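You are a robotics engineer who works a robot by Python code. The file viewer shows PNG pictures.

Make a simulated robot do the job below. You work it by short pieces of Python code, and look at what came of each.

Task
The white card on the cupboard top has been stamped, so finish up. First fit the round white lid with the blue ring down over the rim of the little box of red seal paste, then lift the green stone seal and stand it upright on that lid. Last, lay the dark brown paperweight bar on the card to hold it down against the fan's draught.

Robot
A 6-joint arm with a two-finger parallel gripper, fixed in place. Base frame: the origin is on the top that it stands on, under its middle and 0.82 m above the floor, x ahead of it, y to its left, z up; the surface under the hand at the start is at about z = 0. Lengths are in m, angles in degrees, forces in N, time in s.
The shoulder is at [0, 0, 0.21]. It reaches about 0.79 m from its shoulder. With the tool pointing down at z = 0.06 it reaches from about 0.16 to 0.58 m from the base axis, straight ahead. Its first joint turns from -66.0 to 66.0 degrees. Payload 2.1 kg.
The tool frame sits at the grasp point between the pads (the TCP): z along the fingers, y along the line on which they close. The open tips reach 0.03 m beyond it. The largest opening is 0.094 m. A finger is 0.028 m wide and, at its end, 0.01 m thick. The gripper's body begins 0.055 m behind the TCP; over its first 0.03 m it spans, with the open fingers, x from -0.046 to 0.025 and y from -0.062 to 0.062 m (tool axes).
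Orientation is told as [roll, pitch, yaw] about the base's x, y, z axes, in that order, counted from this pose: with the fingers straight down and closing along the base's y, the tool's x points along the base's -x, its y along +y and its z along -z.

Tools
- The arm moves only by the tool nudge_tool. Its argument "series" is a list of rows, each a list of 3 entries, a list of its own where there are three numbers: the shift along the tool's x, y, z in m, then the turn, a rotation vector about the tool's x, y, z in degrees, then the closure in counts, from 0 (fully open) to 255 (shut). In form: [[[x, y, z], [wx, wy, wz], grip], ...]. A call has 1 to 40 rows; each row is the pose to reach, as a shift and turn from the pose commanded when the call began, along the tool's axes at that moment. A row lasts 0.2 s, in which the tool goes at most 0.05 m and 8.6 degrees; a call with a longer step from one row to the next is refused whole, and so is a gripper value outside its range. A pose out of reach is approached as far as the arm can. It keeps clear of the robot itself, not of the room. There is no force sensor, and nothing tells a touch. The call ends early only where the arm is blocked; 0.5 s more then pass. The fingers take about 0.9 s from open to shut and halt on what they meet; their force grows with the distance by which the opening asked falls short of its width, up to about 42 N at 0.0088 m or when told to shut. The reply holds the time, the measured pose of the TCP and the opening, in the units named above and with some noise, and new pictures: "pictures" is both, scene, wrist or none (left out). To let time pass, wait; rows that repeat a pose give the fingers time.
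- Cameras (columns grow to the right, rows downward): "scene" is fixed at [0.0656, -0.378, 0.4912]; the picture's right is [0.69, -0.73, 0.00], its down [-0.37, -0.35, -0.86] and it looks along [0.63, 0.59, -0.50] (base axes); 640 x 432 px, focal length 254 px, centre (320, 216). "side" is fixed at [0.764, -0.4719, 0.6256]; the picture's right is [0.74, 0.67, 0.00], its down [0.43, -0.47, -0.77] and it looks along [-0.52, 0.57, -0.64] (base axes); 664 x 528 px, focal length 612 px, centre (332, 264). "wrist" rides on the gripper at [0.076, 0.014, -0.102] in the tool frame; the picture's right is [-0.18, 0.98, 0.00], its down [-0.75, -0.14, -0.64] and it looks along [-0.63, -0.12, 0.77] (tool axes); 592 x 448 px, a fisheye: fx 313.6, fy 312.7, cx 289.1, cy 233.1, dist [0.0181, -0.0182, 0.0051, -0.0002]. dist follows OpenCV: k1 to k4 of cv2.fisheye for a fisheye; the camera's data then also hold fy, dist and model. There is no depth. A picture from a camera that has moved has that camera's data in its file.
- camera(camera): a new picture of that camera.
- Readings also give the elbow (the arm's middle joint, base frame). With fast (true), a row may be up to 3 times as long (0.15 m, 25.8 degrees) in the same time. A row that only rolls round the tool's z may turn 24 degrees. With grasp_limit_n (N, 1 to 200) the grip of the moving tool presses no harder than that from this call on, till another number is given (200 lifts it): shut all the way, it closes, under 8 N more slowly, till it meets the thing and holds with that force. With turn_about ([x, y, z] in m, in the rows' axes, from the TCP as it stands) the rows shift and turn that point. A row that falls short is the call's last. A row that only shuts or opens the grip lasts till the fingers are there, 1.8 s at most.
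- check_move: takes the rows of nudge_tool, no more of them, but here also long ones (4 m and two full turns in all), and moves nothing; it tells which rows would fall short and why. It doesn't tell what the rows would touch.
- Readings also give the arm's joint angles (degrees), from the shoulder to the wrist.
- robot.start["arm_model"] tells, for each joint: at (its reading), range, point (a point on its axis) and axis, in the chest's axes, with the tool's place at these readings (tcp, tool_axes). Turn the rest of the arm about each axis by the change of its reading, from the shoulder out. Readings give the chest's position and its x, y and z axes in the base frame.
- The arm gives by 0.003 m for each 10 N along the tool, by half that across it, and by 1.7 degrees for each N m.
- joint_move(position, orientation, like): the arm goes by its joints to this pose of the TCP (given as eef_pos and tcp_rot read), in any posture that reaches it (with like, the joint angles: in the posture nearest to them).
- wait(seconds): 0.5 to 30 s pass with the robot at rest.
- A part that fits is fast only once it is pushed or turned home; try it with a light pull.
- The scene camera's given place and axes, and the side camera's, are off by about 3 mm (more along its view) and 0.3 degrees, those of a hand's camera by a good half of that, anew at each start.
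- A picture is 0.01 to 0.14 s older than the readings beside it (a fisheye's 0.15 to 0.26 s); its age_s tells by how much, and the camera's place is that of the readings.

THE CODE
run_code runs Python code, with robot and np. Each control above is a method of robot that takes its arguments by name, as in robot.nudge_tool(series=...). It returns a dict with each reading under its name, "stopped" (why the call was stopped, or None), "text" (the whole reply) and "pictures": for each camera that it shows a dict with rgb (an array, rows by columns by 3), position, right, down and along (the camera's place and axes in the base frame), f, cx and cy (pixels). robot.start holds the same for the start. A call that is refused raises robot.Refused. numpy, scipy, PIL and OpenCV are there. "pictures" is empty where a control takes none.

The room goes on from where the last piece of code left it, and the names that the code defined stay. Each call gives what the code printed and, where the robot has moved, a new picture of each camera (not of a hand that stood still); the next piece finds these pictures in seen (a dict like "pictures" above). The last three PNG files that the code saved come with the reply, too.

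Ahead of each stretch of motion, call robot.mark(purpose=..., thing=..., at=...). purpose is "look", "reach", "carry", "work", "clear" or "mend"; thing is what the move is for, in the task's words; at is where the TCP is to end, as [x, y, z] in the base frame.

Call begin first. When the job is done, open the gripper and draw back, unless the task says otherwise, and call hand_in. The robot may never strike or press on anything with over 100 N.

Request:
begin()

```text
The code runs in /workdir/runs/start0.
time_s: 0.0
eef_pos: [0.2689, -0.003, 0.2832]
tcp_rot: [0.0, 0.0, 0.0]
opening: 0.0939
joint angles: [0.9, -18.3, 0.0, 82.8, 0.0, 90.0, -0.9]
elbow: [-0.0766, -0.0007, 0.4453]
chest position: [-0.0003, -0.0, 0.2096]
chest axes: [[1.0, -0.0002, 0.0], [0.0002, 1.0, 0.0], [0.0, 0.0, 1.0]]
at 0 s; pictures: scene, wrist, side
```

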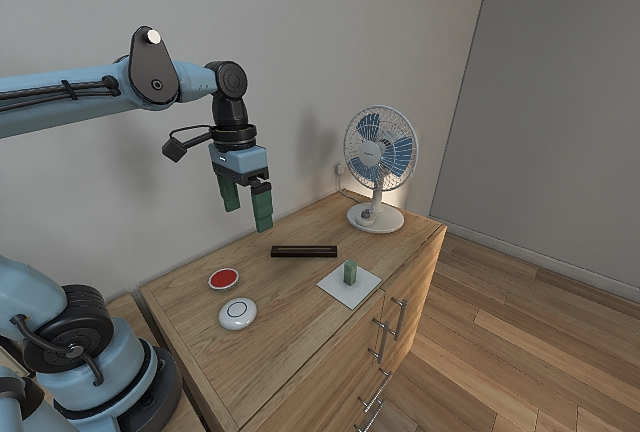

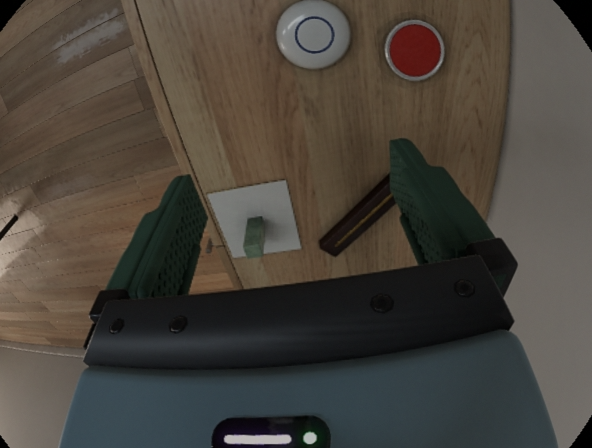

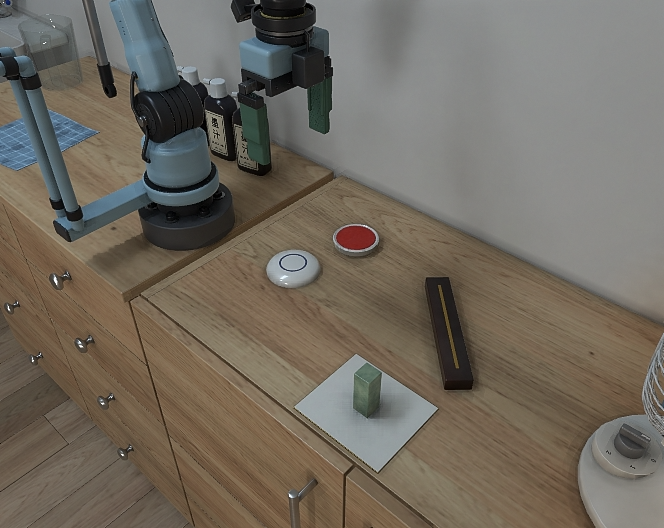

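```python
import cv2, json
from PIL import Image
S=robot.start
print(S.keys())
for k,v in S.items():
    if k not in('pictures',): print(k,v)
for k,p in S['pictures'].items():
    print(k,{a:b for a,b in p.items() if a!='rgb'})
def crop(p,box,s,name):
    im=Image.fromarray(p['rgb']).crop(box)
    im=im.resize((im.width*s,im.height*s),Image.BICUBIC); im.save(name)
P=S['pictures']
crop(P['side'],(250,200,400,310),7,'a.png')
crop(P['side'],(280,260,500,480),5,'b.png')
crop(P['scene'],(190,225,400,345),6,'c.png')
```

```text
dict_keys(['stopped', 'text', 'time_s', 'eef_pos', 'tcp_rot', 'opening', 'joint angles', 'elbow', 'chest position', 'chest axes', 'pictures', 'arm_model'])
stopped None
text time_s: 0.0
eef_pos: [0.2689, -0.003, 0.2832]
tcp_rot: [0.0, 0.0, 0.0]
opening: 0.0939
joint angles: [0.9, -18.3, 0.0, 82.8, 0.0, 90.0, -0.9]
elbow: [-0.0766, -0.0007, 0.4453]
chest position: [-0.0003, -0.0, 0.2096]
chest axes: [[1.0, -0.0002, 0.0], [0.0002, 1.0, 0.0], [0.0, 0.0, 1.0]]
time_s 0.0
eef_pos [0.2689, -0.003, 0.2832]
tcp_rot [0.0, 0.0, 0.0]
opening 0.0939
joint angles [0.9, -18.3, 0.0, 82.8, 0.0, 90.0, -0.9]
elbow [-0.0766, -0.0007, 0.4453]
chest position [-0.0003, -0.0, 0.2096]
chest axes [[1.0, -0.0002, 0.0], [0.0002, 1.0, 0.0], [0.0, 0.0, 1.0]]
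arm_model {'at': [0.87, -18.31, 0.0, 82.79, 0.02, 89.96, -0.87], 'range': [[-64.0, 64.0], [-52.0, 84.0], [0.0, 0.0], [28.0, 167.0], [-164.0, 164.0], [-115.0, 115.0], [-172.0, 172.0]], 'point': [[0.0, 0.0, -0.11], [0.0, 0.0, 0.0], [-0.0236, 0.0004, 0.0712], [-0.0785, 0.0012, 0.2374], [0.1695, -0.0026, 0.2687], [0.2695, -0.0041, 0.2687], [0.2695, -0.0041, 0.2077]], 'axis': [[0.0, 0.0, -1.0], [0.0, 0.0, 0.0], [0.0, 0.0, 0.0], [0.0, 0.0, 0.0], [0.9999, -0.0152, 0.0], [0.0152, 0.9999, 0.0003], [0.0006, 0.0003, -1.0]], 'slides': [False, False, False, False, False, False, False], 'tcp': [0.2696, -0.004, 0.0727], 'tool_axes': [[-1.0, 0.0, -0.0006], [0.0, 1.0, 0.0003], [0.0006, 0.0003, -1.0]]}
scene {'position': array([ 0.0656, -0.378 ,  0.4912]), 'right': array([ 0.6859, -0.7277,  0.    ]), 'down': array([-0.3668, -0.3457, -0.8637]), 'along': array([ 0.6285,  0.5924, -0.504 ]), 'f': 254.0, 'cx': 320.0, 'cy': 216.0, 'age_s': 0.033}
wrist {'position': array([0.1951, 0.0106, 0.3851]), 'right': array([0.1838, 0.983 , 0.0015]), 'down': array([ 0.7526, -0.1417,  0.643 ]), 'along': array([ 0.6322, -0.117 , -0.7659]), 'f': 313.6, 'cx': 289.1, 'cy': 233.1, 'fy': 312.7, 'dist': array([ 0.0181, -0.0182,  0.0051, -0.0002]), 'model': 'fisheye', 'age_s': 0.19}
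side {'position': array([ 0.764 , -0.4719,  0.6256]), 'right': array([0.7391, 0.6736, 0.    ]), 'down': array([ 0.4305, -0.4724, -0.7691]), 'along': array([-0.518 ,  0.5684, -0.6392]), 'f': 612.2, 'cx': 332.0, 'cy': 264.0, 'age_s': 0.029}
at 0 s; pictures: a.png, b.png, c.png
```

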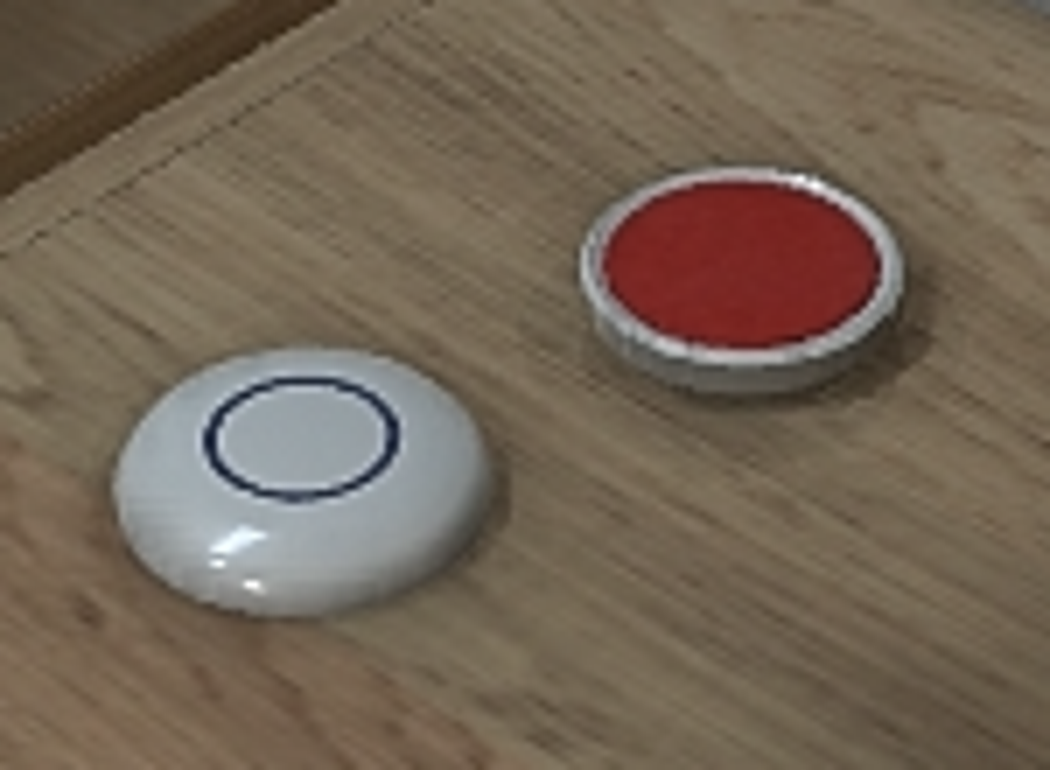

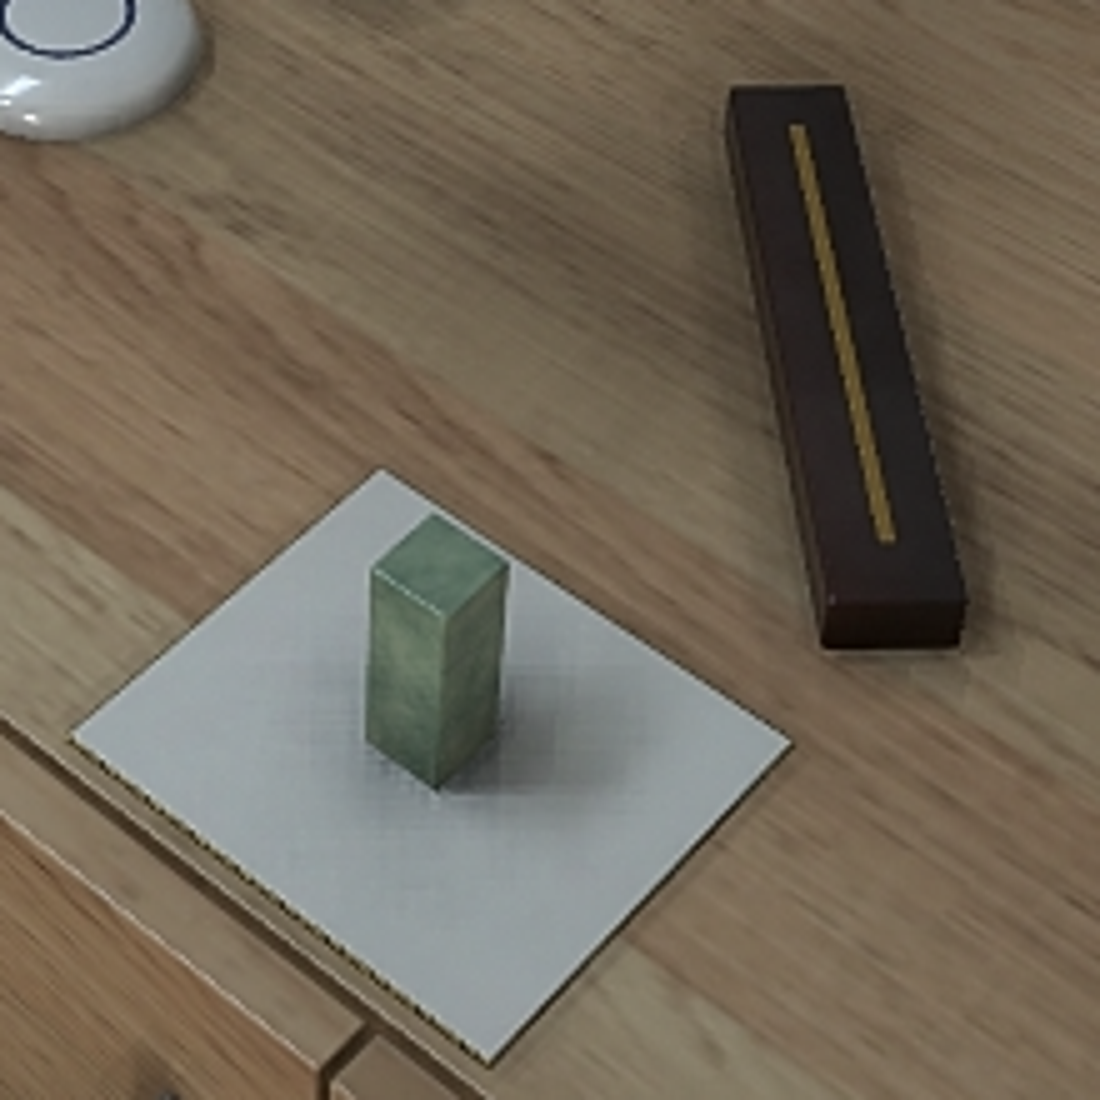

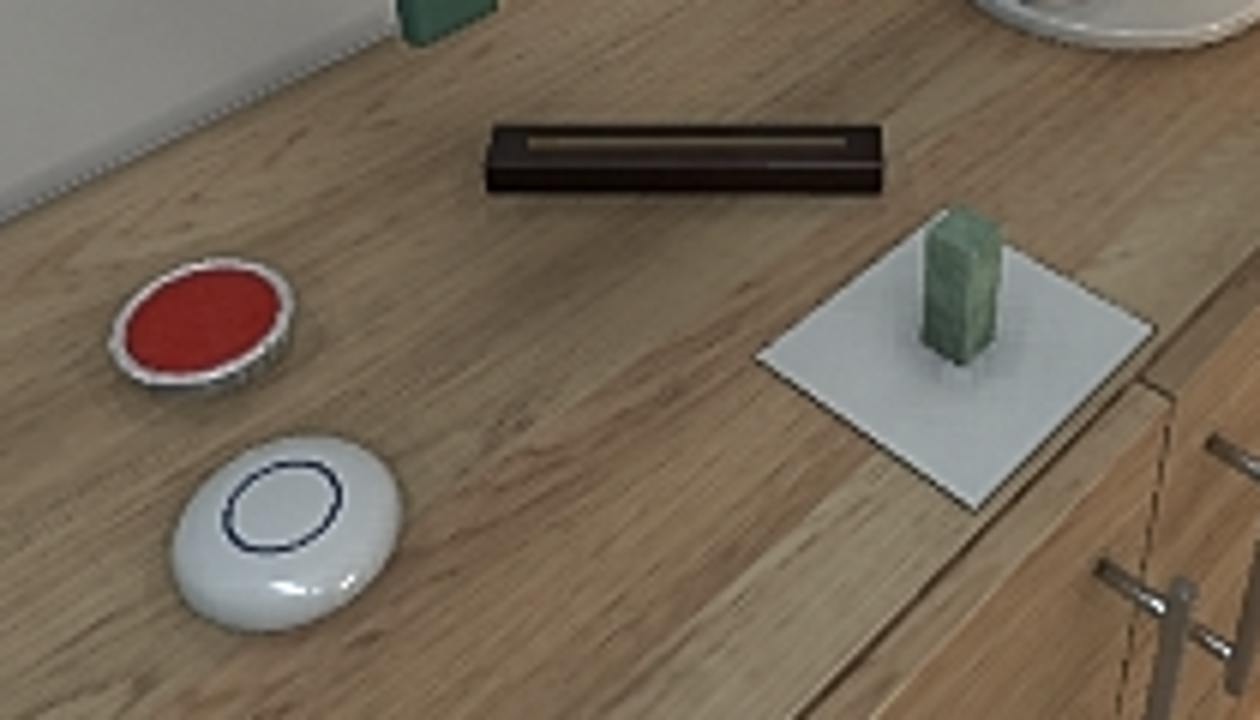

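```python
from scipy.optimize import least_squares
from scipy.spatial.transform import Rotation as Rot
def grab(cam,n=6):
    ps=[robot.camera(camera=cam)['pictures'][cam] for _ in range(n)]
    p=dict(ps[-1]); p['rgb']=np.mean([q['rgb'].astype(float) for q in ps],0).round().astype(np.uint8)
    for k in('position','right','down','along'): p[k]=np.mean([q[k] for q in ps],0)
    return p
A={c:grab(c) for c in('scene','side','wrist')}
def crop(p,box,s,name,gain=1.0,grid=10):
    a=np.clip(p['rgb'].astype(float)*gain,0,255).astype(np.uint8)
    im=Image.fromarray(a).crop(box)
    im=np.array(im.resize((im.width*s,im.height*s),Image.BICUBIC))
    Image.fromarray(im).save(name)
crop(A['wrist'],(260,0,460,100),7,'a.png',1.7)
crop(A['wrist'],(195,160,415,280),6,'b.png',1.8)
crop(A['side'],(255,210,395,300),9,'c.png',1.4)
print(A['wrist']['position'],A['wrist']['along'])
```

```text
[0.1951 0.0106 0.3851] [ 0.6322 -0.117  -0.7659]
at 0 s; pictures: a.png, b.png, c.png
```

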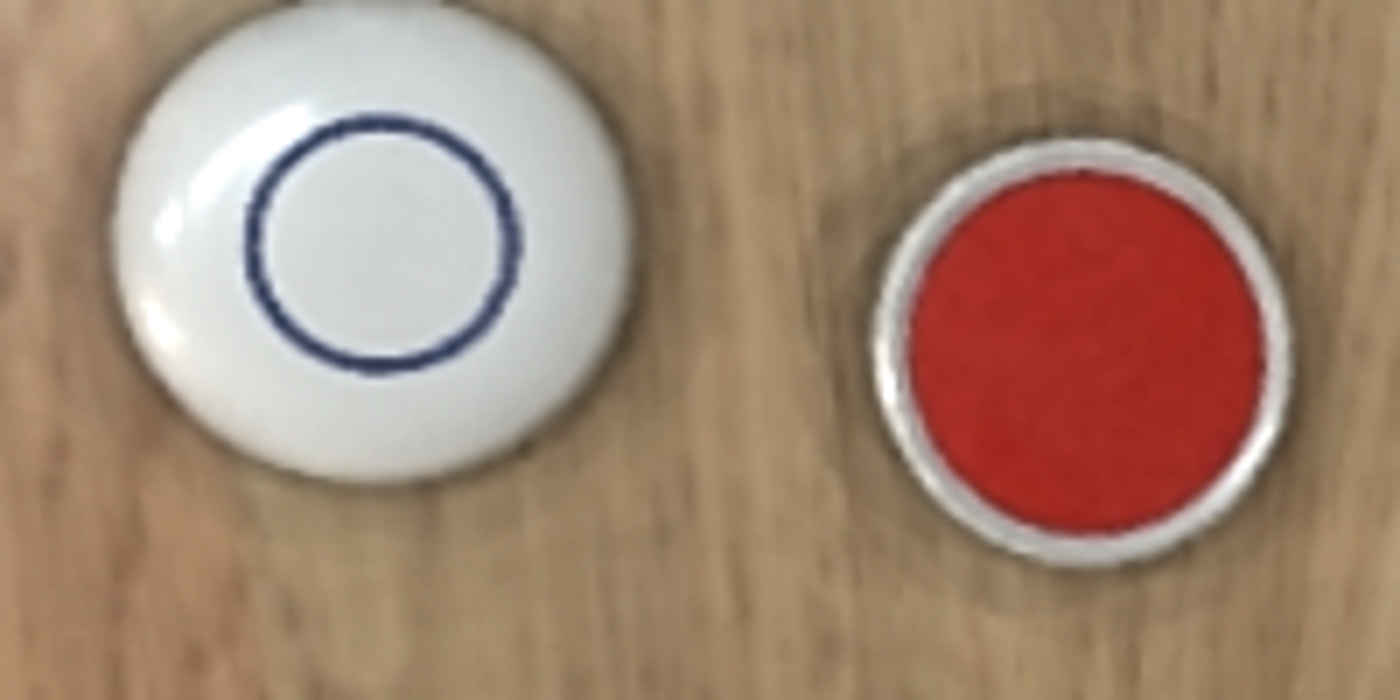

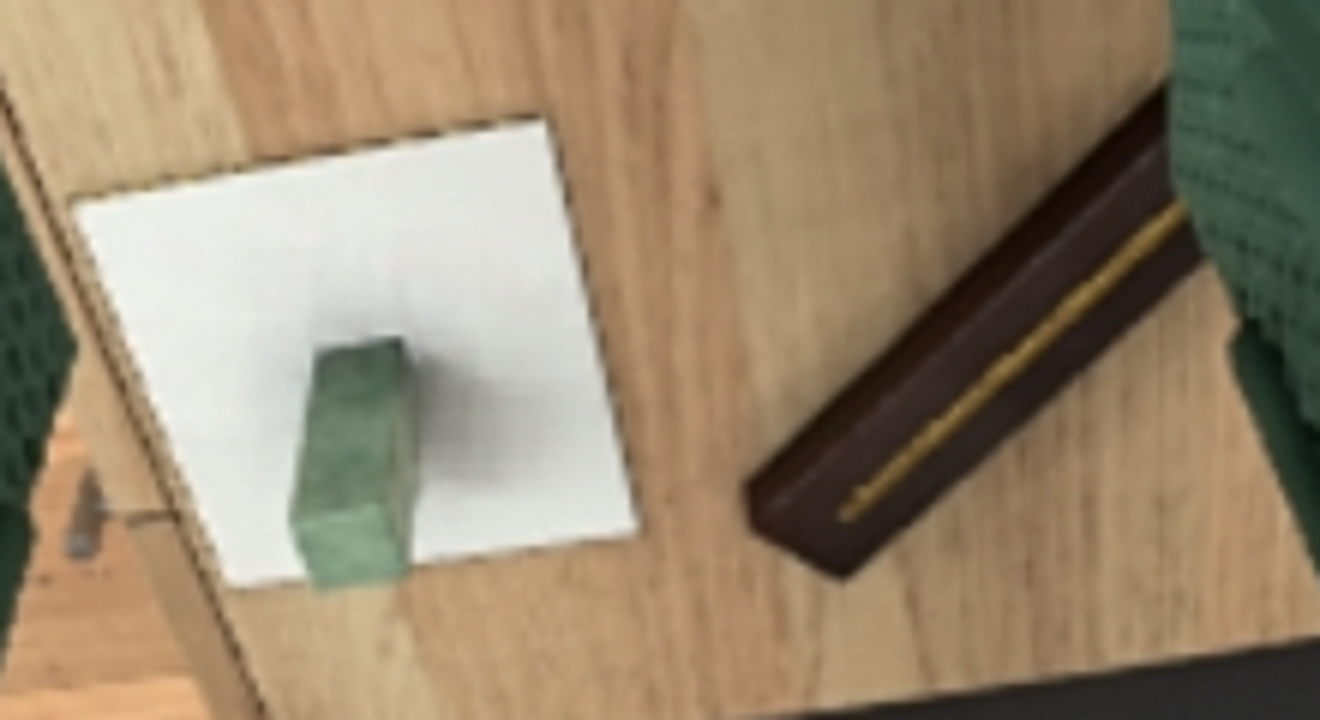

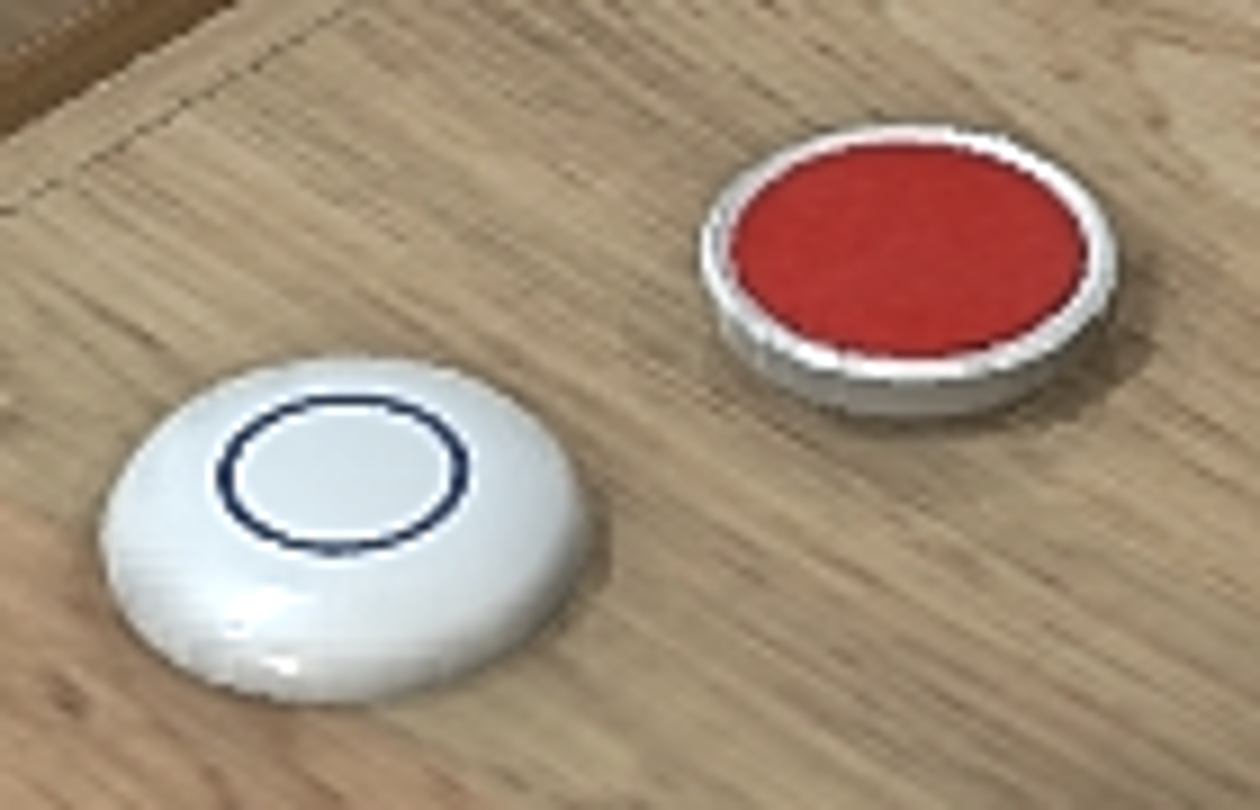

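```python
def RC(p):
    R=np.array([p['right'],p['down'],p['along']],float)
    U,_,V=np.linalg.svd(R); return U@V
def proj(p,X):
    X=np.atleast_2d(X); c=(X-p['position'])@RC(p).T
    if p.get('model')=='fisheye':
        r=np.hypot(c[:,0],c[:,1]); th=np.arctan2(r,c[:,2]); k=p['dist']
        td=th*(1+k[0]*th**2+k[1]*th**4+k[2]*th**6+k[3]*th**8)
        return np.c_[p['cx']+p['f']*td*c[:,0]/r,p['cy']+p['fy']*td*c[:,1]/r]
    return np.c_[p['cx']+p['f']*c[:,0]/c[:,2],p['cy']+p['f']*c[:,1]/c[:,2]]
def ray(p,uv):
    uv=np.atleast_2d(uv).astype(float)
    if p.get('model')=='fisheye':
        x=(uv[:,0]-p['cx'])/p['f']; y=(uv[:,1]-p['cy'])/p['fy']; td=np.hypot(x,y); th=td.copy(); k=p['dist']
        for _ in range(20): th=td/(1+k[0]*th**2+k[1]*th**4+k[2]*th**6+k[3]*th**8)
        d=np.c_[np.sin(th)*x/td,np.sin(th)*y/td,np.cos(th)]
    else:
        d=np.c_[(uv[:,0]-p['cx'])/p['f'],(uv[:,1]-p['cy'])/p['f'],np.ones(len(uv))]
    d=d@RC(p); return d/np.linalg.norm(d,axis=1)[:,None]
def onz(p,uv,z):
    d=ray(p,uv); t=(z-p['position'][2])/d[:,2]; return p['position']+d*t[:,None]
def tri(obs):
    M=np.zeros((3,3)); b=np.zeros(3)
    for p,uv in obs:
        d=ray(p,uv)[0]; Q=np.eye(3)-np.outer(d,d); M+=Q; b+=Q@p['position']
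    X=np.linalg.solve(M,b)
    return X,[ (proj(p,X)[0]-uv).round(2) for p,uv in obs]
np.set_printoptions(precision=4,suppress=True,linewidth=160)
sd=lambda x,y:np.array([280+x/5,260+y/5]); sc=lambda x,y:np.array([190+x/6,225+y/6]); wr=lambda x,y:np.array([195+x/6,160+y/6])
pts={'card nearL':(sd(381,469),sc(756,356),wr(545,119)),
'card nearR':(sd(71,737),sc(975,511),wr(72,205)),
'card farR':(sd(489,1061),sc(1155,327),wr(229,589)),
'card farL':(sd(792,743),None,wr(639,533)),
'seal top nearL':(sd(436,513),sc(924,230),wr(385,505)),
'seal top nearR':(sd(371,569),sc(966,250),wr(291,518)),
'seal top farR':(sd(444,615),sc(1003,226),wr(314,590)),
'seal top farL':(sd(510,563),sc(962,207),wr(408,578)),
'seal bot nearR':(sd(365,738),sc(962,366),wr(316,350)),
'bar top A':(sd(826,601),sc(882,165),wr(752,527)),
'bar top B':(sd(966,600),sc(881,126),wr(846,581)),
'bar top C':(sd(731,87),sc(487,162),None),
'bar top D':(sd(845,86),sc(494,126),None),
'bar bot A':(sd(822,648),sc(882,193),wr(746,486)),
'ring':(np.array([255+343/9,210+473/9]),sc(283,506),np.array([260+384/7,245/7])),
'paste':(np.array([255+909/9,210+249/9]),sc(203,320),np.array([260+1087/7,353/7])),
}
for k,v in pts.items():
    o=[(A[c],u) for c,u in zip(('side','scene','wrist'),v) if u is not None]
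    print(k,*tri(o))
```

```text
card nearL [ 0.4122 -0.0359  0.0015] [array([0.67, 0.69]), array([-0.26, -0.76]), array([-1.28, -1.1 ])]
card nearR [ 0.4128 -0.1551  0.0009] [array([0.67, 0.96]), array([-0.23, -1.03]), array([-1.29, -1.3 ])]
card farR [ 0.5463 -0.1545  0.0024] [array([1.02, 0.38]), array([-0.17, -0.61]), array([-1.06, -0.97])]
card farL [ 0.5464 -0.035   0.0033] [array([ 1.23, -0.58]), array([-0.87, -0.51])]
seal top nearL [ 0.4673 -0.0828  0.0664] [array([0.58, 0.41]), array([ 0.02, -0.81]), array([-0.97, -1.45])]
seal top nearR [ 0.4672 -0.1053  0.0672] [array([ 1.32, -0.41]), array([ 0.16, -0.24]), array([-1.08, -1.05])]
seal top farR [ 0.4896 -0.1063  0.0681] [array([0.9 , 0.54]), array([-0.25, -0.7 ]), array([-1.28, -1.1 ])]
seal top farL [ 0.4906 -0.0837  0.0664] [array([0.53, 1.12]), array([-0.36, -1.15]), array([-1.38, -1.5 ])]
seal bot nearR [ 0.4677 -0.1064  0.0029] [array([0.92, 0.46]), array([-0.25, -0.54]), array([-1.18, -0.83])]
bar top A [ 0.5339 -0.0045  0.0191] [array([ 1.54, -0.02]), array([-0.34, -0.47]), array([-1.71, -1.04])]
bar top B [0.5597 0.0187 0.0182] [array([0.95, 0.76]), array([-0.55, -0.79]), array([-1.59, -1.02])]
bar top C [0.4002 0.137  0.0205] [array([-0.31,  0.63]), array([-0.19, -0.3 ])]
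bar top D [0.4237 0.1632 0.017 ] [array([-0.51,  1.05]), array([-0.3 , -0.49])]
bar bot A [ 0.535  -0.0046  0.0012] [array([1.29, 0.12]), array([-0.27, -0.57]), array([-1.51, -1.11])]
ring [0.2231 0.0329 0.0139] [array([0.75, 0.86]), array([-0.37, -0.8 ]), array([-1.73, -1.12])]
paste [0.2528 0.1489 0.0128] [array([0.44, 0.82]), array([-0.39, -0.84]), array([-1.44, -1.05])]
at 0 s; pictures: none, as the robot has not moved
```

```python
from scipy.ndimage import map_coordinates
def samp(img,uv): # edge-based pixel coords
    return map_coordinates(img,[uv[...,1]-0.5,uv[...,0]-0.5],order=1,mode='nearest')
def circ(c,r,a): return np.c_[c[0]+r*np.cos(a),c[1]+r*np.sin(a),np.full(len(a),c[2])]
def edges(p,c,r,dr,feat,mode,n=72,ang=None):
    """radial search in world plane; mode: 'min' dark line, 'fall' strongest fall outward"""
    rgb=p['rgb'].astype(float)
    img={'gray':rgb.mean(2),'red':rgb[...,0]-rgb[...,1],'R':rgb[...,0],'B':rgb[...,2],'nred':rgb[...,1]}[feat]
    out=[]; rs=np.linspace(r-dr,r+dr,81)
    for a in (np.linspace(0,2*np.pi,n,endpoint=False) if ang is None else ang):
        X=np.c_[c[0]+rs*np.cos(a),c[1]+rs*np.sin(a),np.full(81,c[2])]
        uv=proj(p,X)
        if uv.min()<1 or uv[:,0].max()>img.shape[1]-1 or uv[:,1].max()>img.shape[0]-1: continue
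        v=samp(img,uv)
        if mode=='min':
            w=np.clip((min(v[:10].mean(),v[-10:].mean())+v.min())/2-v,0,None)
        else:
            g=-np.gradient(v); w=np.clip(g-0.5*g.max(),0,None)
        if w.sum()<=0: continue
        out.append((uv*w[:,None]).sum(0)/w.sum())
    return np.array(out)
def fitc(P2):
    f=lambda q:np.hypot(P2[:,0]-q[0],P2[:,1]-q[1])-q[2]
    q=least_squares(f,[*P2[:,:2].mean(0),0.03],loss='soft_l1',f_scale=3e-4).x
    return q,np.std(f(q))
E={}
for cam in A:
    p=A[cam]
    for nm,c0,r0,dr,feat,mode in(('ring',pts['ring'],0.0205,0.005,'R','min'),('paste',pts['paste'],0.031,0.005,'red','fall')):
        uv0=c0[('side','scene','wrist').index(cam)]
        c=onz(p,uv0,0.015)[0]; r=r0
        for it in range(2):
            e=edges(p,c,r,dr,feat,mode); q,s=fitc(onz(p,e,0.015)); c=np.array([q[0],q[1],0.015]); r=q[2]
        E[cam,nm]=e; print(cam,nm,q,round(s,5))
def adj(p,d):
    q=dict(p); R=RC(p)@Rot.from_rotvec(d[3:6]).as_matrix().T
    q['position']=p['position']+d[:3]; q['right'],q['down'],q['along']=R; return q
names=[k for k in pts if k not in('ring','paste')]
cams=('side','scene','wrist')
X0=np.array([tri([(A[c],u) for c,u in zip(cams,pts[k]) if u is not None])[0] for k in names])
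def cres(p,e,c):
    W=onz(p,e,c[2]); a=np.arctan2(W[:,1]-c[1],W[:,0]-c[0]); 
    u=proj(p,circ(c,c[3],a)); t=proj(p,circ(c,c[3],a+1e-3))-u; t/=np.linalg.norm(t,axis=1)[:,None]
    d=e-u; return d[:,0]*t[:,1]-d[:,1]*t[:,0]
def res(x):
    r=[]; Q={c:adj(A[c],x[6*i:6*i+6]) for i,c in enumerate(cams)}
    for i,c in enumerate(cams):
        s=0.55 if c=='wrist' else 1
        r+=list(x[6*i:6*i+3]/(0.0025*s))+list(x[6*i+3:6*i+6]/(np.radians(0.25)*s))
    X=x[26:].reshape(-1,3)
    for k,Xi in zip(names,X):
        for c,u in zip(cams,pts[k]):
            if u is not None: r+=list((proj(Q[c],Xi)[0]-u)/0.4)
    for j,nm in enumerate(('ring','paste')):
        for c in cams: r+=list(cres(Q[c],E[c,nm],x[18+4*j:22+4*j])/0.6)
    zc=X[:4,2]; r+=list((zc-zc.mean())/0.0002)
    return np.array(r)
x0=np.r_[np.zeros(18),0.223,0.033,0.015,0.0205,0.253,0.149,0.015,0.031,X0.ravel()]
so=least_squares(res,x0,x_scale=1e-3); x=so.x
print(x[:18].reshape(3,6)); print('ring',x[18:22],'paste',x[22:26]); 
for k,Xi in zip(names,x[26:].reshape(-1,3)): print(k,Xi)
print(so.cost, np.sqrt(np.diag(np.linalg.inv(so.jac.T@so.jac)))[18:29])
Q0={c:adj(A[c],x[6*i:6*i+6]) for i,c in enumerate(cams)}
```

```text
scene ring [0.2222 0.0293 0.0203] 0.00034
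scene paste [0.2512 0.1432 0.0314] 0.00024
side ring [0.2217 0.0328 0.0204] 0.00019
side paste [0.2523 0.1478 0.0322] 0.0002
wrist ring [0.2247 0.0343 0.0205] 9e-05
wrist paste [0.2542 0.1506 0.0324] 0.0001
[[ 0.0002  0.0007  0.0009  0.0012 -0.0013  0.0001]
 [ 0.0015 -0.      0.0014  0.0055  0.0016 -0.0001]
 [-0.0005 -0.0002 -0.0007 -0.0013  0.001  -0.001 ]]
ring [0.2236 0.0334 0.0167 0.0204] paste [0.2532 0.1491 0.016  0.0322]
card nearL [ 0.4121 -0.0349  0.0031]
card nearR [ 0.4127 -0.1538  0.003 ]
card farR [ 0.5461 -0.1534  0.0031]
card farL [ 0.5462 -0.0346  0.0031]
seal top nearL [ 0.4673 -0.0819  0.0679]
seal top nearR [ 0.4672 -0.1047  0.0679]
seal top farR [ 0.4894 -0.1053  0.0693]
seal top farL [ 0.4904 -0.0825  0.0681]
seal bot nearR [ 0.4674 -0.1053  0.0041]
bar top A [ 0.5336 -0.0037  0.0201]
bar top B [0.5593 0.0198 0.0198]
bar top C [0.4013 0.1389 0.0227]
bar top D [0.4247 0.1653 0.0196]
bar bot A [ 0.5347 -0.0038  0.0024]
21.301631299052097 [0.0013 0.0015 0.0021 0.0001 0.0014 0.0018 0.0022 0.0002 0.0015 0.0015 0.0021]
at 0 s; pictures: none, as the robot has not moved
```

```python
def overlay(p,box,s,curves,name,gain=1.4):
    a=np.clip(p['rgb'].astype(float)*gain,0,255).astype(np.uint8)
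    im=Image.fromarray(a).crop(box); im=np.array(im.resize((im.width*s,im.height*s),Image.BICUBIC))
    for X,col in curves:
        uv=(proj(p,X)-box[:2])*s
        for u in uv: cv2.circle(im,(int(round(u[0]-.5)),int(round(u[1]-.5))),1,col,-1)
    if name: Image.fromarray(im).save(name)
    return im
aa=np.linspace(0,2*np.pi,90,endpoint=False)
L=x[18:21].copy(); Bx=x[22:25].copy()
for cam in('wrist',):
    p=Q0[cam]
    e=edges(p,[L[0],L[1],0.005],0.0415,0.004,'B','fall'); print('lid',fitc(onz(p,e,0.005)))
    e=edges(p,[Bx[0],Bx[1],0.018],0.038,0.003,'B','fall'); print('box',fitc(onz(p,e,0.018)))
cur=[(circ([L[0],L[1],0.002],0.042,aa),(255,0,0)),(circ([L[0],L[1],0.007],0.042,aa),(0,255,0)),(circ(L,0.0204,aa),(255,255,0)),
(circ([Bx[0],Bx[1],0.017],0.0375,aa),(0,255,0)),(circ([Bx[0],Bx[1],0.002],0.030,aa),(0,0,255)),(circ([Bx[0],Bx[1],0.008],0.036,aa),(255,0,255))]
overlay(Q0['side'],(255,210,395,300),9,cur,'a.png');overlay(Q0['scene'],(195,255,275,340),12,cur,'b.png');overlay(Q0['wrist'],(260,0,460,100),7,cur,'c.png',1.7);
```

```text
lid (array([0.2235, 0.0328, 0.0419]), np.float64(0.00023723900919880191))
box (array([0.2526, 0.1479, 0.0375]), np.float64(0.00021241318091561856))
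at 0 s; pictures: a.png, b.png, c.png
```

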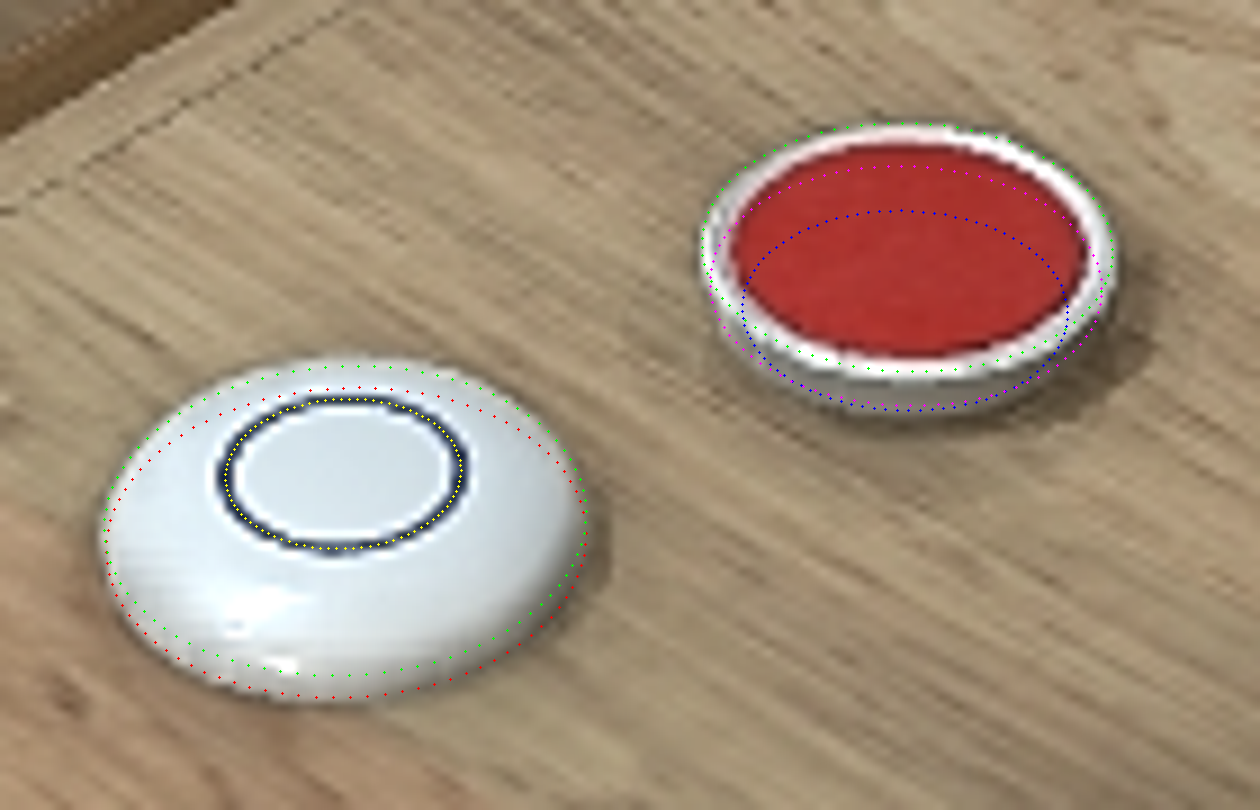

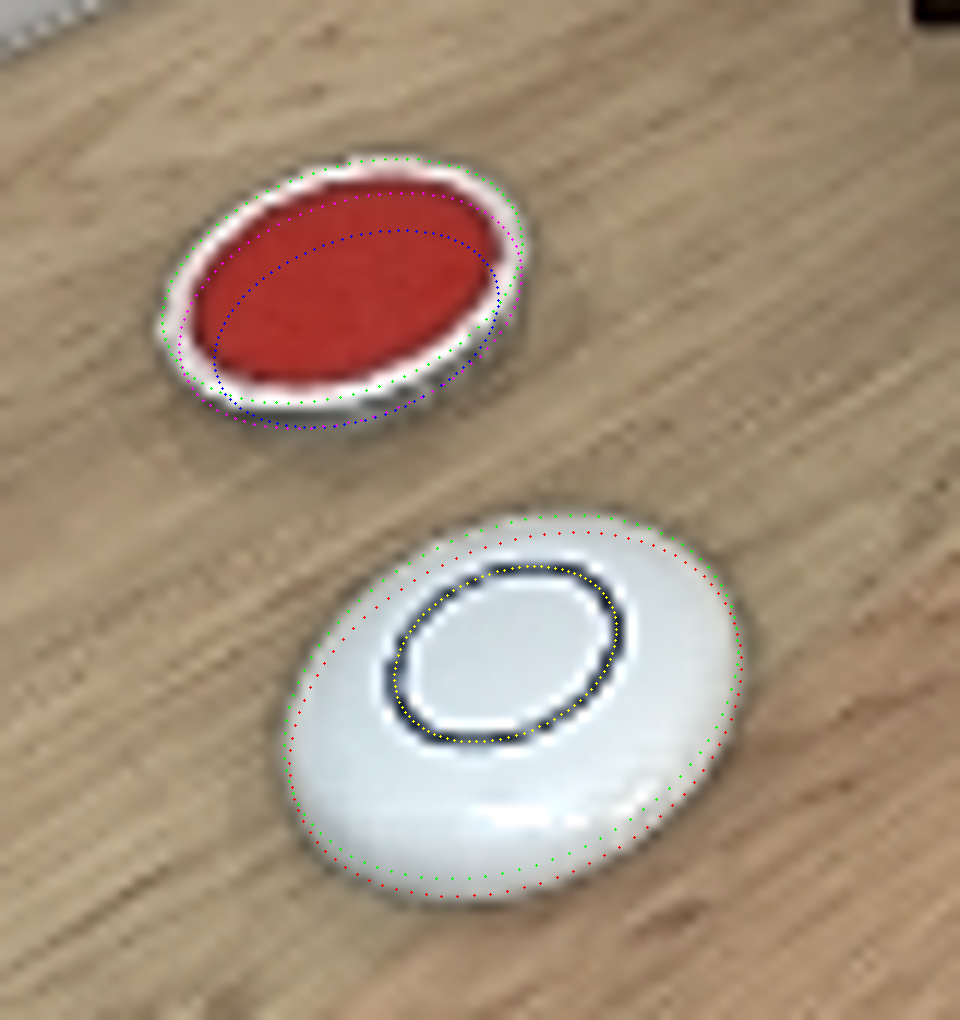

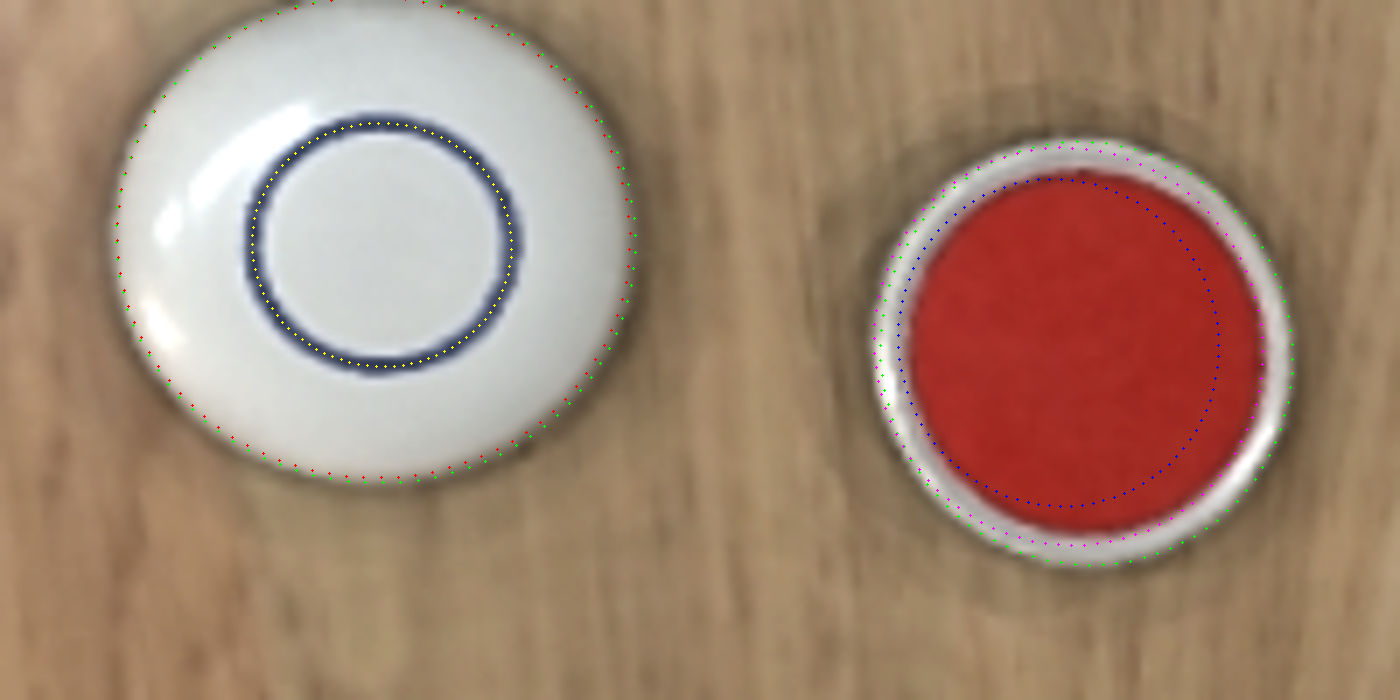

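```python
R0=np.diag([-1.,1,-1])
def Rtool(rpy): return Rot.from_euler('xyz',rpy,degrees=True).as_matrix()@R0
state={'r':S,'grip':0}
def pose(r=None):
    r=r or state['r']; return np.array(r['eef_pos'],float),Rtool(r['tcp_rot'])
def plan(wps,rpy=None,grip=None,v=0.2,w=35,blend=0.03,rot_span=(0,1),grip_span=(0,1),start=None,tail=0,nmin=2):
    p0,Ra=start or pose(); Pn=[p0]+[np.array(q,float) for q in wps]
    path=[Pn[0]]
    for i in range(1,len(Pn)-1):
        a,b,c=Pn[i-1],Pn[i],Pn[i+1]; la,lc=np.linalg.norm(a-b),np.linalg.norm(c-b)
        u=b+(a-b)/la*min(blend,la*(0.5 if i>1 else 0.7)); t=b+(c-b)/lc*min(blend,lc*(0.5 if i<len(Pn)-2 else 0.7))
        for s in np.linspace(0,1,15): path.append((1-s)**2*u+2*s*(1-s)*b+s*s*t)
    path.append(Pn[-1]); path=np.array(path)
    cl=np.r_[0,np.cumsum(np.linalg.norm(np.diff(path,axis=0),axis=1)+1e-9)]
    rv=np.zeros(3) if rpy is None else Rot.from_matrix(Ra.T@Rtool(rpy)).as_rotvec(degrees=True)
    g0=state['grip']; g1=g0 if grip is None else grip
    sm=lambda t:np.clip(t,0,1)**2*(3-2*np.clip(t,0,1))
    for n in range(nmin,41):
        t=np.arange(n+1)/n; s=sm(t)
        Xs=np.c_[[np.interp(s*cl[-1],cl,path[:,k]) for k in range(3)]].T
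        fr=sm((t-rot_span[0])/(rot_span[1]-rot_span[0])); fg=sm((t-grip_span[0])/(grip_span[1]-grip_span[0]))
        if np.linalg.norm(np.diff(Xs,axis=0),axis=1).max()<=v*0.2 and np.diff(fr).max()*np.linalg.norm(rv)<=w*0.2: break
    rows=[[list(map(float,Ra.T@(Xs[i]-p0))),list(map(float,rv*fr[i])),int(round(g0+(g1-g0)*fg[i]))] for i in range(1,n+1)]
    return rows+[rows[-1]]*tail
def go(wps,lim=None,**k):
    rows=plan(wps,**k); kw={} if lim is None else {'grasp_limit_n':lim}
    r=robot.nudge_tool(series=rows,**kw); state['r']=r; state['grip']=rows[-1][2]
    print(len(rows),'rows',r['time_s'],r['eef_pos'],r['tcp_rot'],r['opening'],r['stopped']); return r
def grip(g,lim=None):
    kw={} if lim is None else {'grasp_limit_n':lim}
    r=robot.nudge_tool(series=[[[0,0,0],[0,0,0],g]],**kw); state['r']=r; state['grip']=g
    print(r['time_s'],r['eef_pos'],r['tcp_rot'],r['opening'],r['stopped']); return r
print(robot.camera(camera='wrist')['text'])
robot.mark(purpose='reach',thing='round white lid with the blue ring',at=[0.2235,0.033,0.032])
r=go([[0.2235,0.033,0.13],[0.2235,0.033,0.075]],rpy=[0,0,0],blend=0.05)
print(r['text'])
A1={c:grab(c) for c in cams}
```

```text
taken
8 rows 2.0 [0.2221, 0.0325, 0.0756] [0.0, 0.0, 0.0] 0.0939 None
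time_s: 2.0
eef_pos: [0.2221, 0.0325, 0.0756]
tcp_rot: [0.0, 0.0, 0.0]
opening: 0.0939
joint angles: [-8.2, -9.5, 0.0, 138.1, 0.0, 90.0, 8.2]
elbow: [-0.0417, -0.0057, 0.4557]
joints allow a turn about the tool's z of: [160.0, -180.0]
chest position: [-0.0003, -0.0, 0.2096]
chest axes: [[1.0, 0.0, 0.0], [0.0, 1.0, 0.0], [0.0, 0.0, 1.0]]
at 3 s; pictures: scene, wrist, side
```

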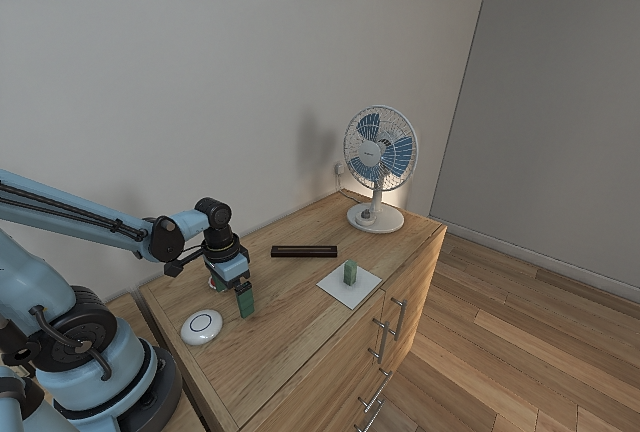

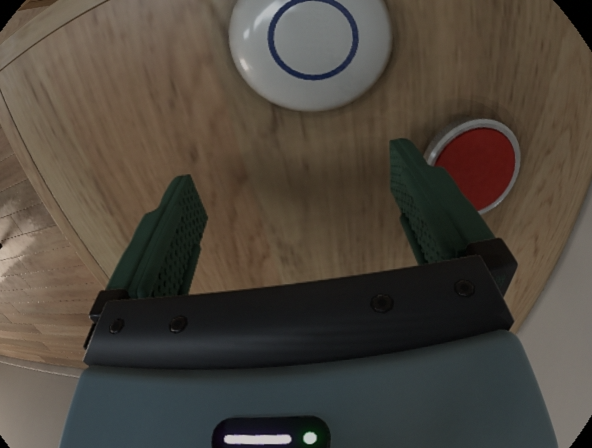

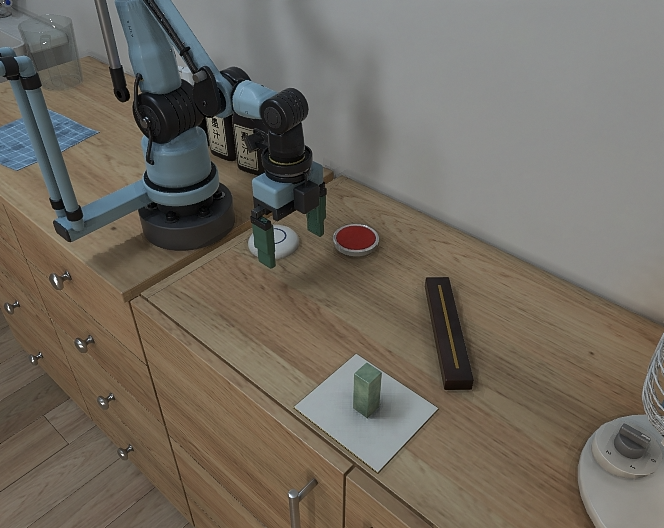

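```python
dcal={c:x[6*i:6*i+6].copy() for i,c in enumerate(cams)}
Q1={c:adj(A1[c],dcal[c]) for c in cams}
A1b={c:grab(c,4) for c in cams}
for tag,AA in(('first',A1),('later',A1b)):
  for cam,uv0 in(('wrist',(313,37)),('scene',(201,323))):
    p=adj(AA[cam],dcal[cam]); c=onz(p,uv0,0.0165)[0]; r=0.0204
    for it in range(3):
        e=edges(p,c,r,0.005,'R','min'); q,s=fitc(onz(p,e,0.0165)); c=np.array([q[0],q[1],0.0165]); r=q[2]
    print(tag,cam,q,s)
crop(A1b['side'],(200,170,400,300),6,'a.png',1.4); crop(A1b['scene'],(130,240,290,380),7,'b.png',1.4); crop(A1b['wrist'],(200,0,560,240),3,'c.png',1.7)
```

```text
first wrist [0.1613 0.0559 0.0205] 6.42146016409075e-05
first scene [0.1506 0.0599 0.0205] 0.00028696318654915275
later wrist [0.1613 0.0559 0.0205] 6.479092436707196e-05
later scene [0.1506 0.0599 0.0205] 0.00028830327042269835
at 3 s; pictures: a.png, b.png, c.png
```

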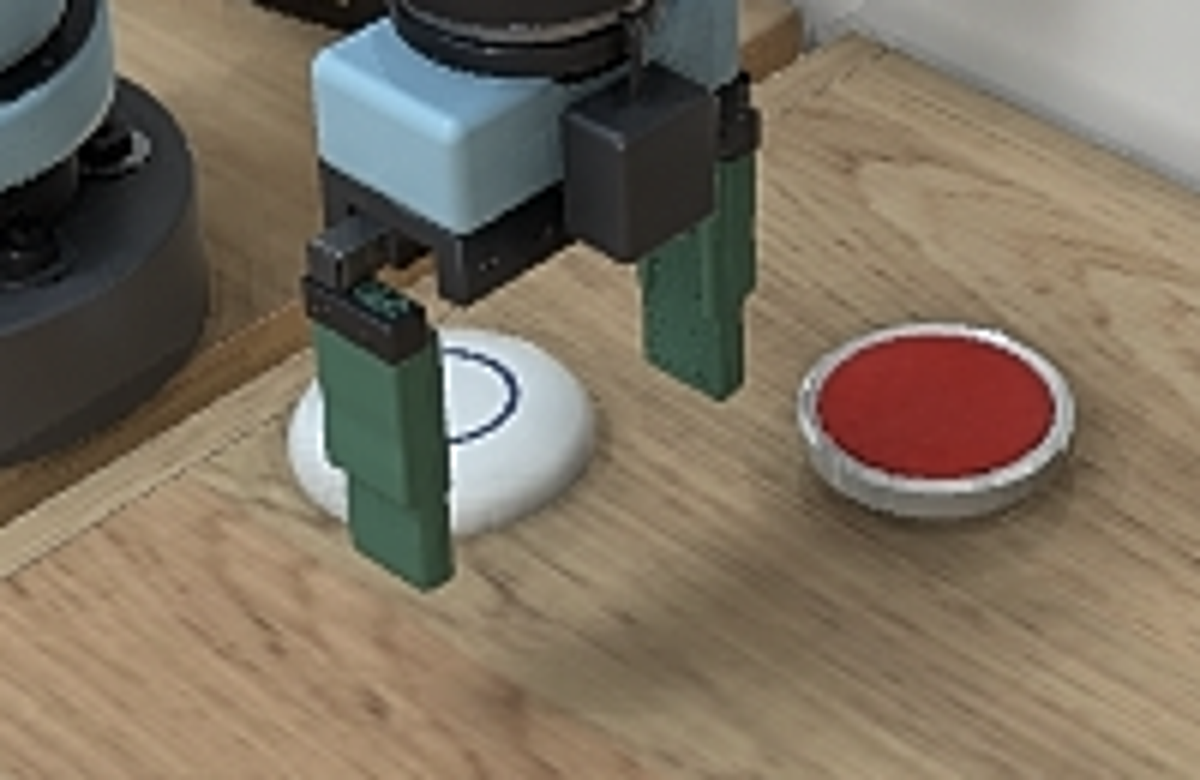

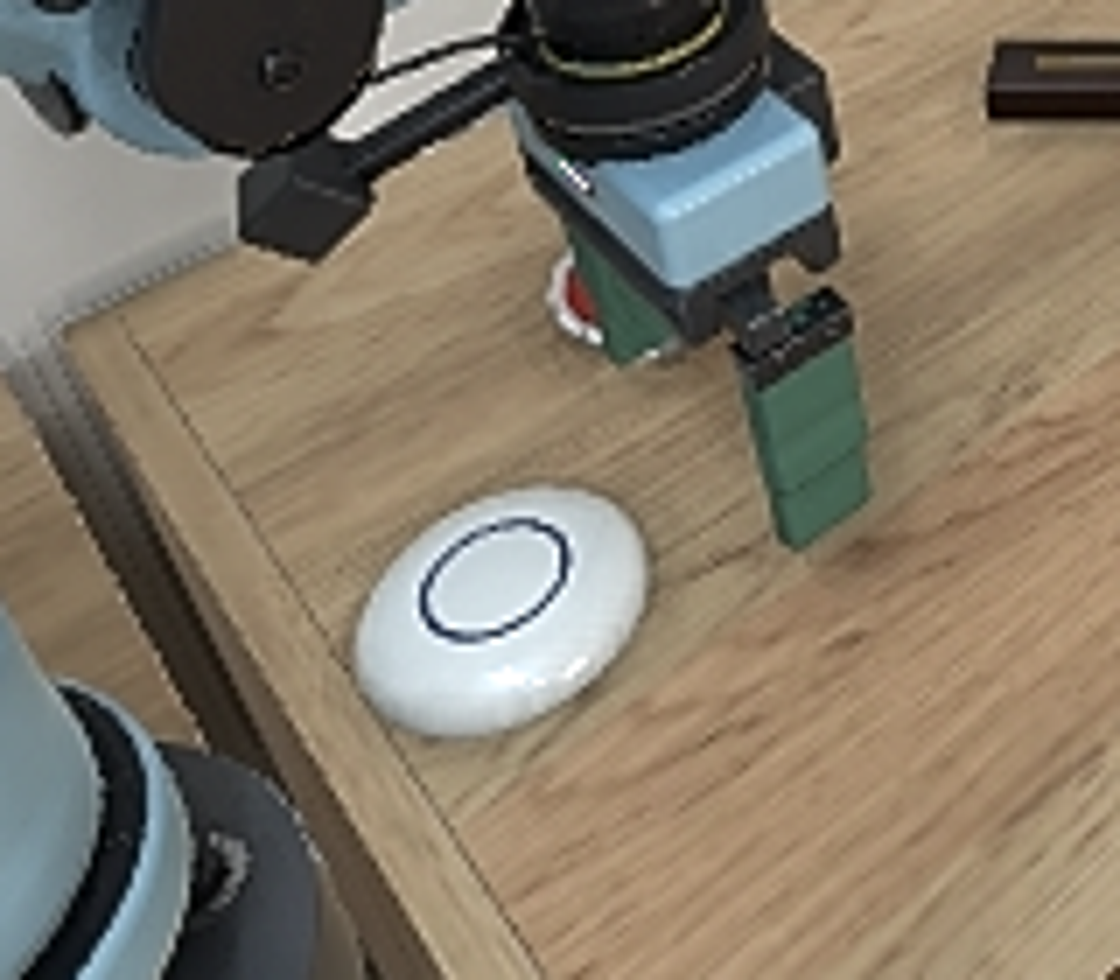

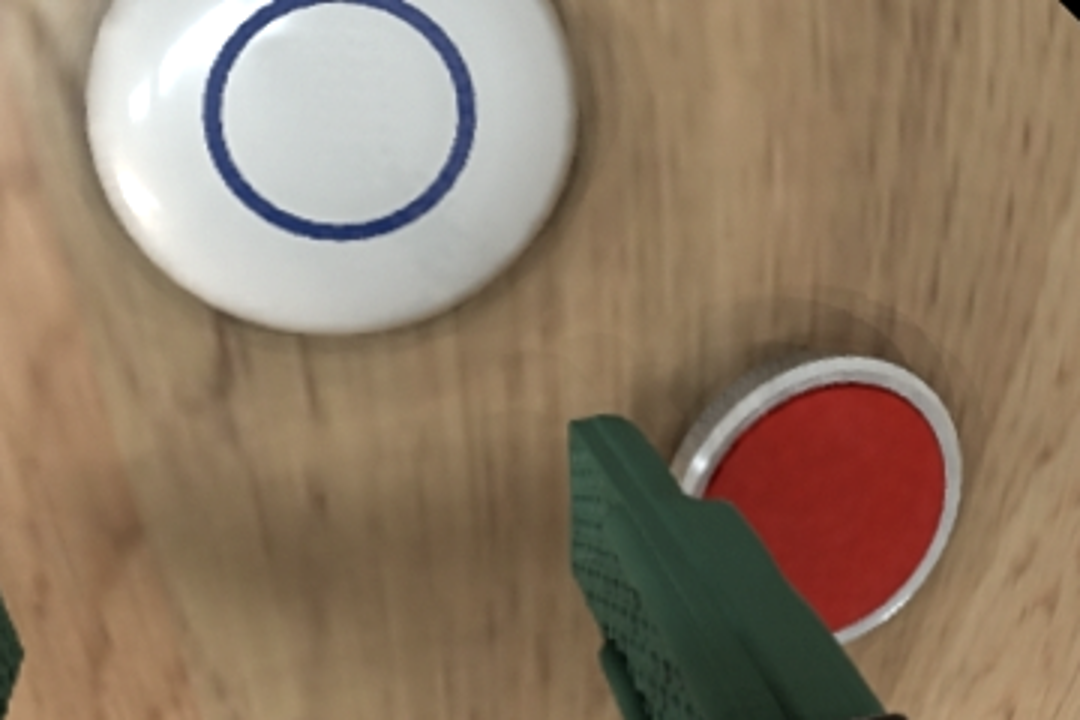

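```python
def ringfit(p,c,z=0.0165,r=0.0204,ang=None,dr=0.005,it=3):
    c=np.array([c[0],c[1],z])
    for _ in range(it):
        e=edges(p,c,r,dr,'R','min',ang=ang); q,s=fitc(onz(p,e,z)); c=np.array([q[0],q[1],z]); r=q[2]
    return q,s,e
def findring(p,z=0.0165):
    a=p['rgb'].astype(float); m=(a[...,2]-a[...,0]>12)&(a.mean(2)<110)
    v,u=np.nonzero(m); W=onz(p,np.c_[u+.5,v+.5],z)
    k=(W[:,0]>0.09)&(W[:,0]<0.3)&(W[:,1]>-0.05)&(W[:,1]<0.12); return W[k]
for c in cams: print(c,A1b[c]['age_s'],seen[c]['age_s'],A1b[c]['position'])
r=robot.wait(seconds=1.0); state['r']=r; print(r['text'])
A2={c:grab(c,4) for c in cams}
Q2={c:adj(A2[c],dcal[c]) for c in cams}
im=[overlay(Q2['side'],(200,170,400,300),4,[],None),overlay(Q2['scene'],(100,250,300,380),4,[],None)]
Image.fromarray(np.vstack(im)).save('a.png'); crop(A2['wrist'],(0,0,592,448),2,'b.png',1.6)
```

```text
side 0.02 0.02 [ 0.764  -0.4719  0.6256]
scene 0.024 0.024 [ 0.0657 -0.378   0.4912]
wrist 0.214 0.214 [0.1479 0.0469 0.1777]
time_s: 3.6
eef_pos: [0.2222, 0.0325, 0.0756]
tcp_rot: [0.0, 0.0, 0.0]
opening: 0.0939
joint angles: [-8.2, -9.5, 0.0, 138.0, 0.0, 90.0, 8.2]
elbow: [-0.0417, -0.0057, 0.4557]
chest position: [-0.0003, -0.0, 0.2096]
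chest axes: [[1.0, 0.0, 0.0], [0.0, 1.0, 0.0], [0.0, 0.0, 1.0]]
at 4 s; pictures: scene, wrist, side, a.png, b.png
```

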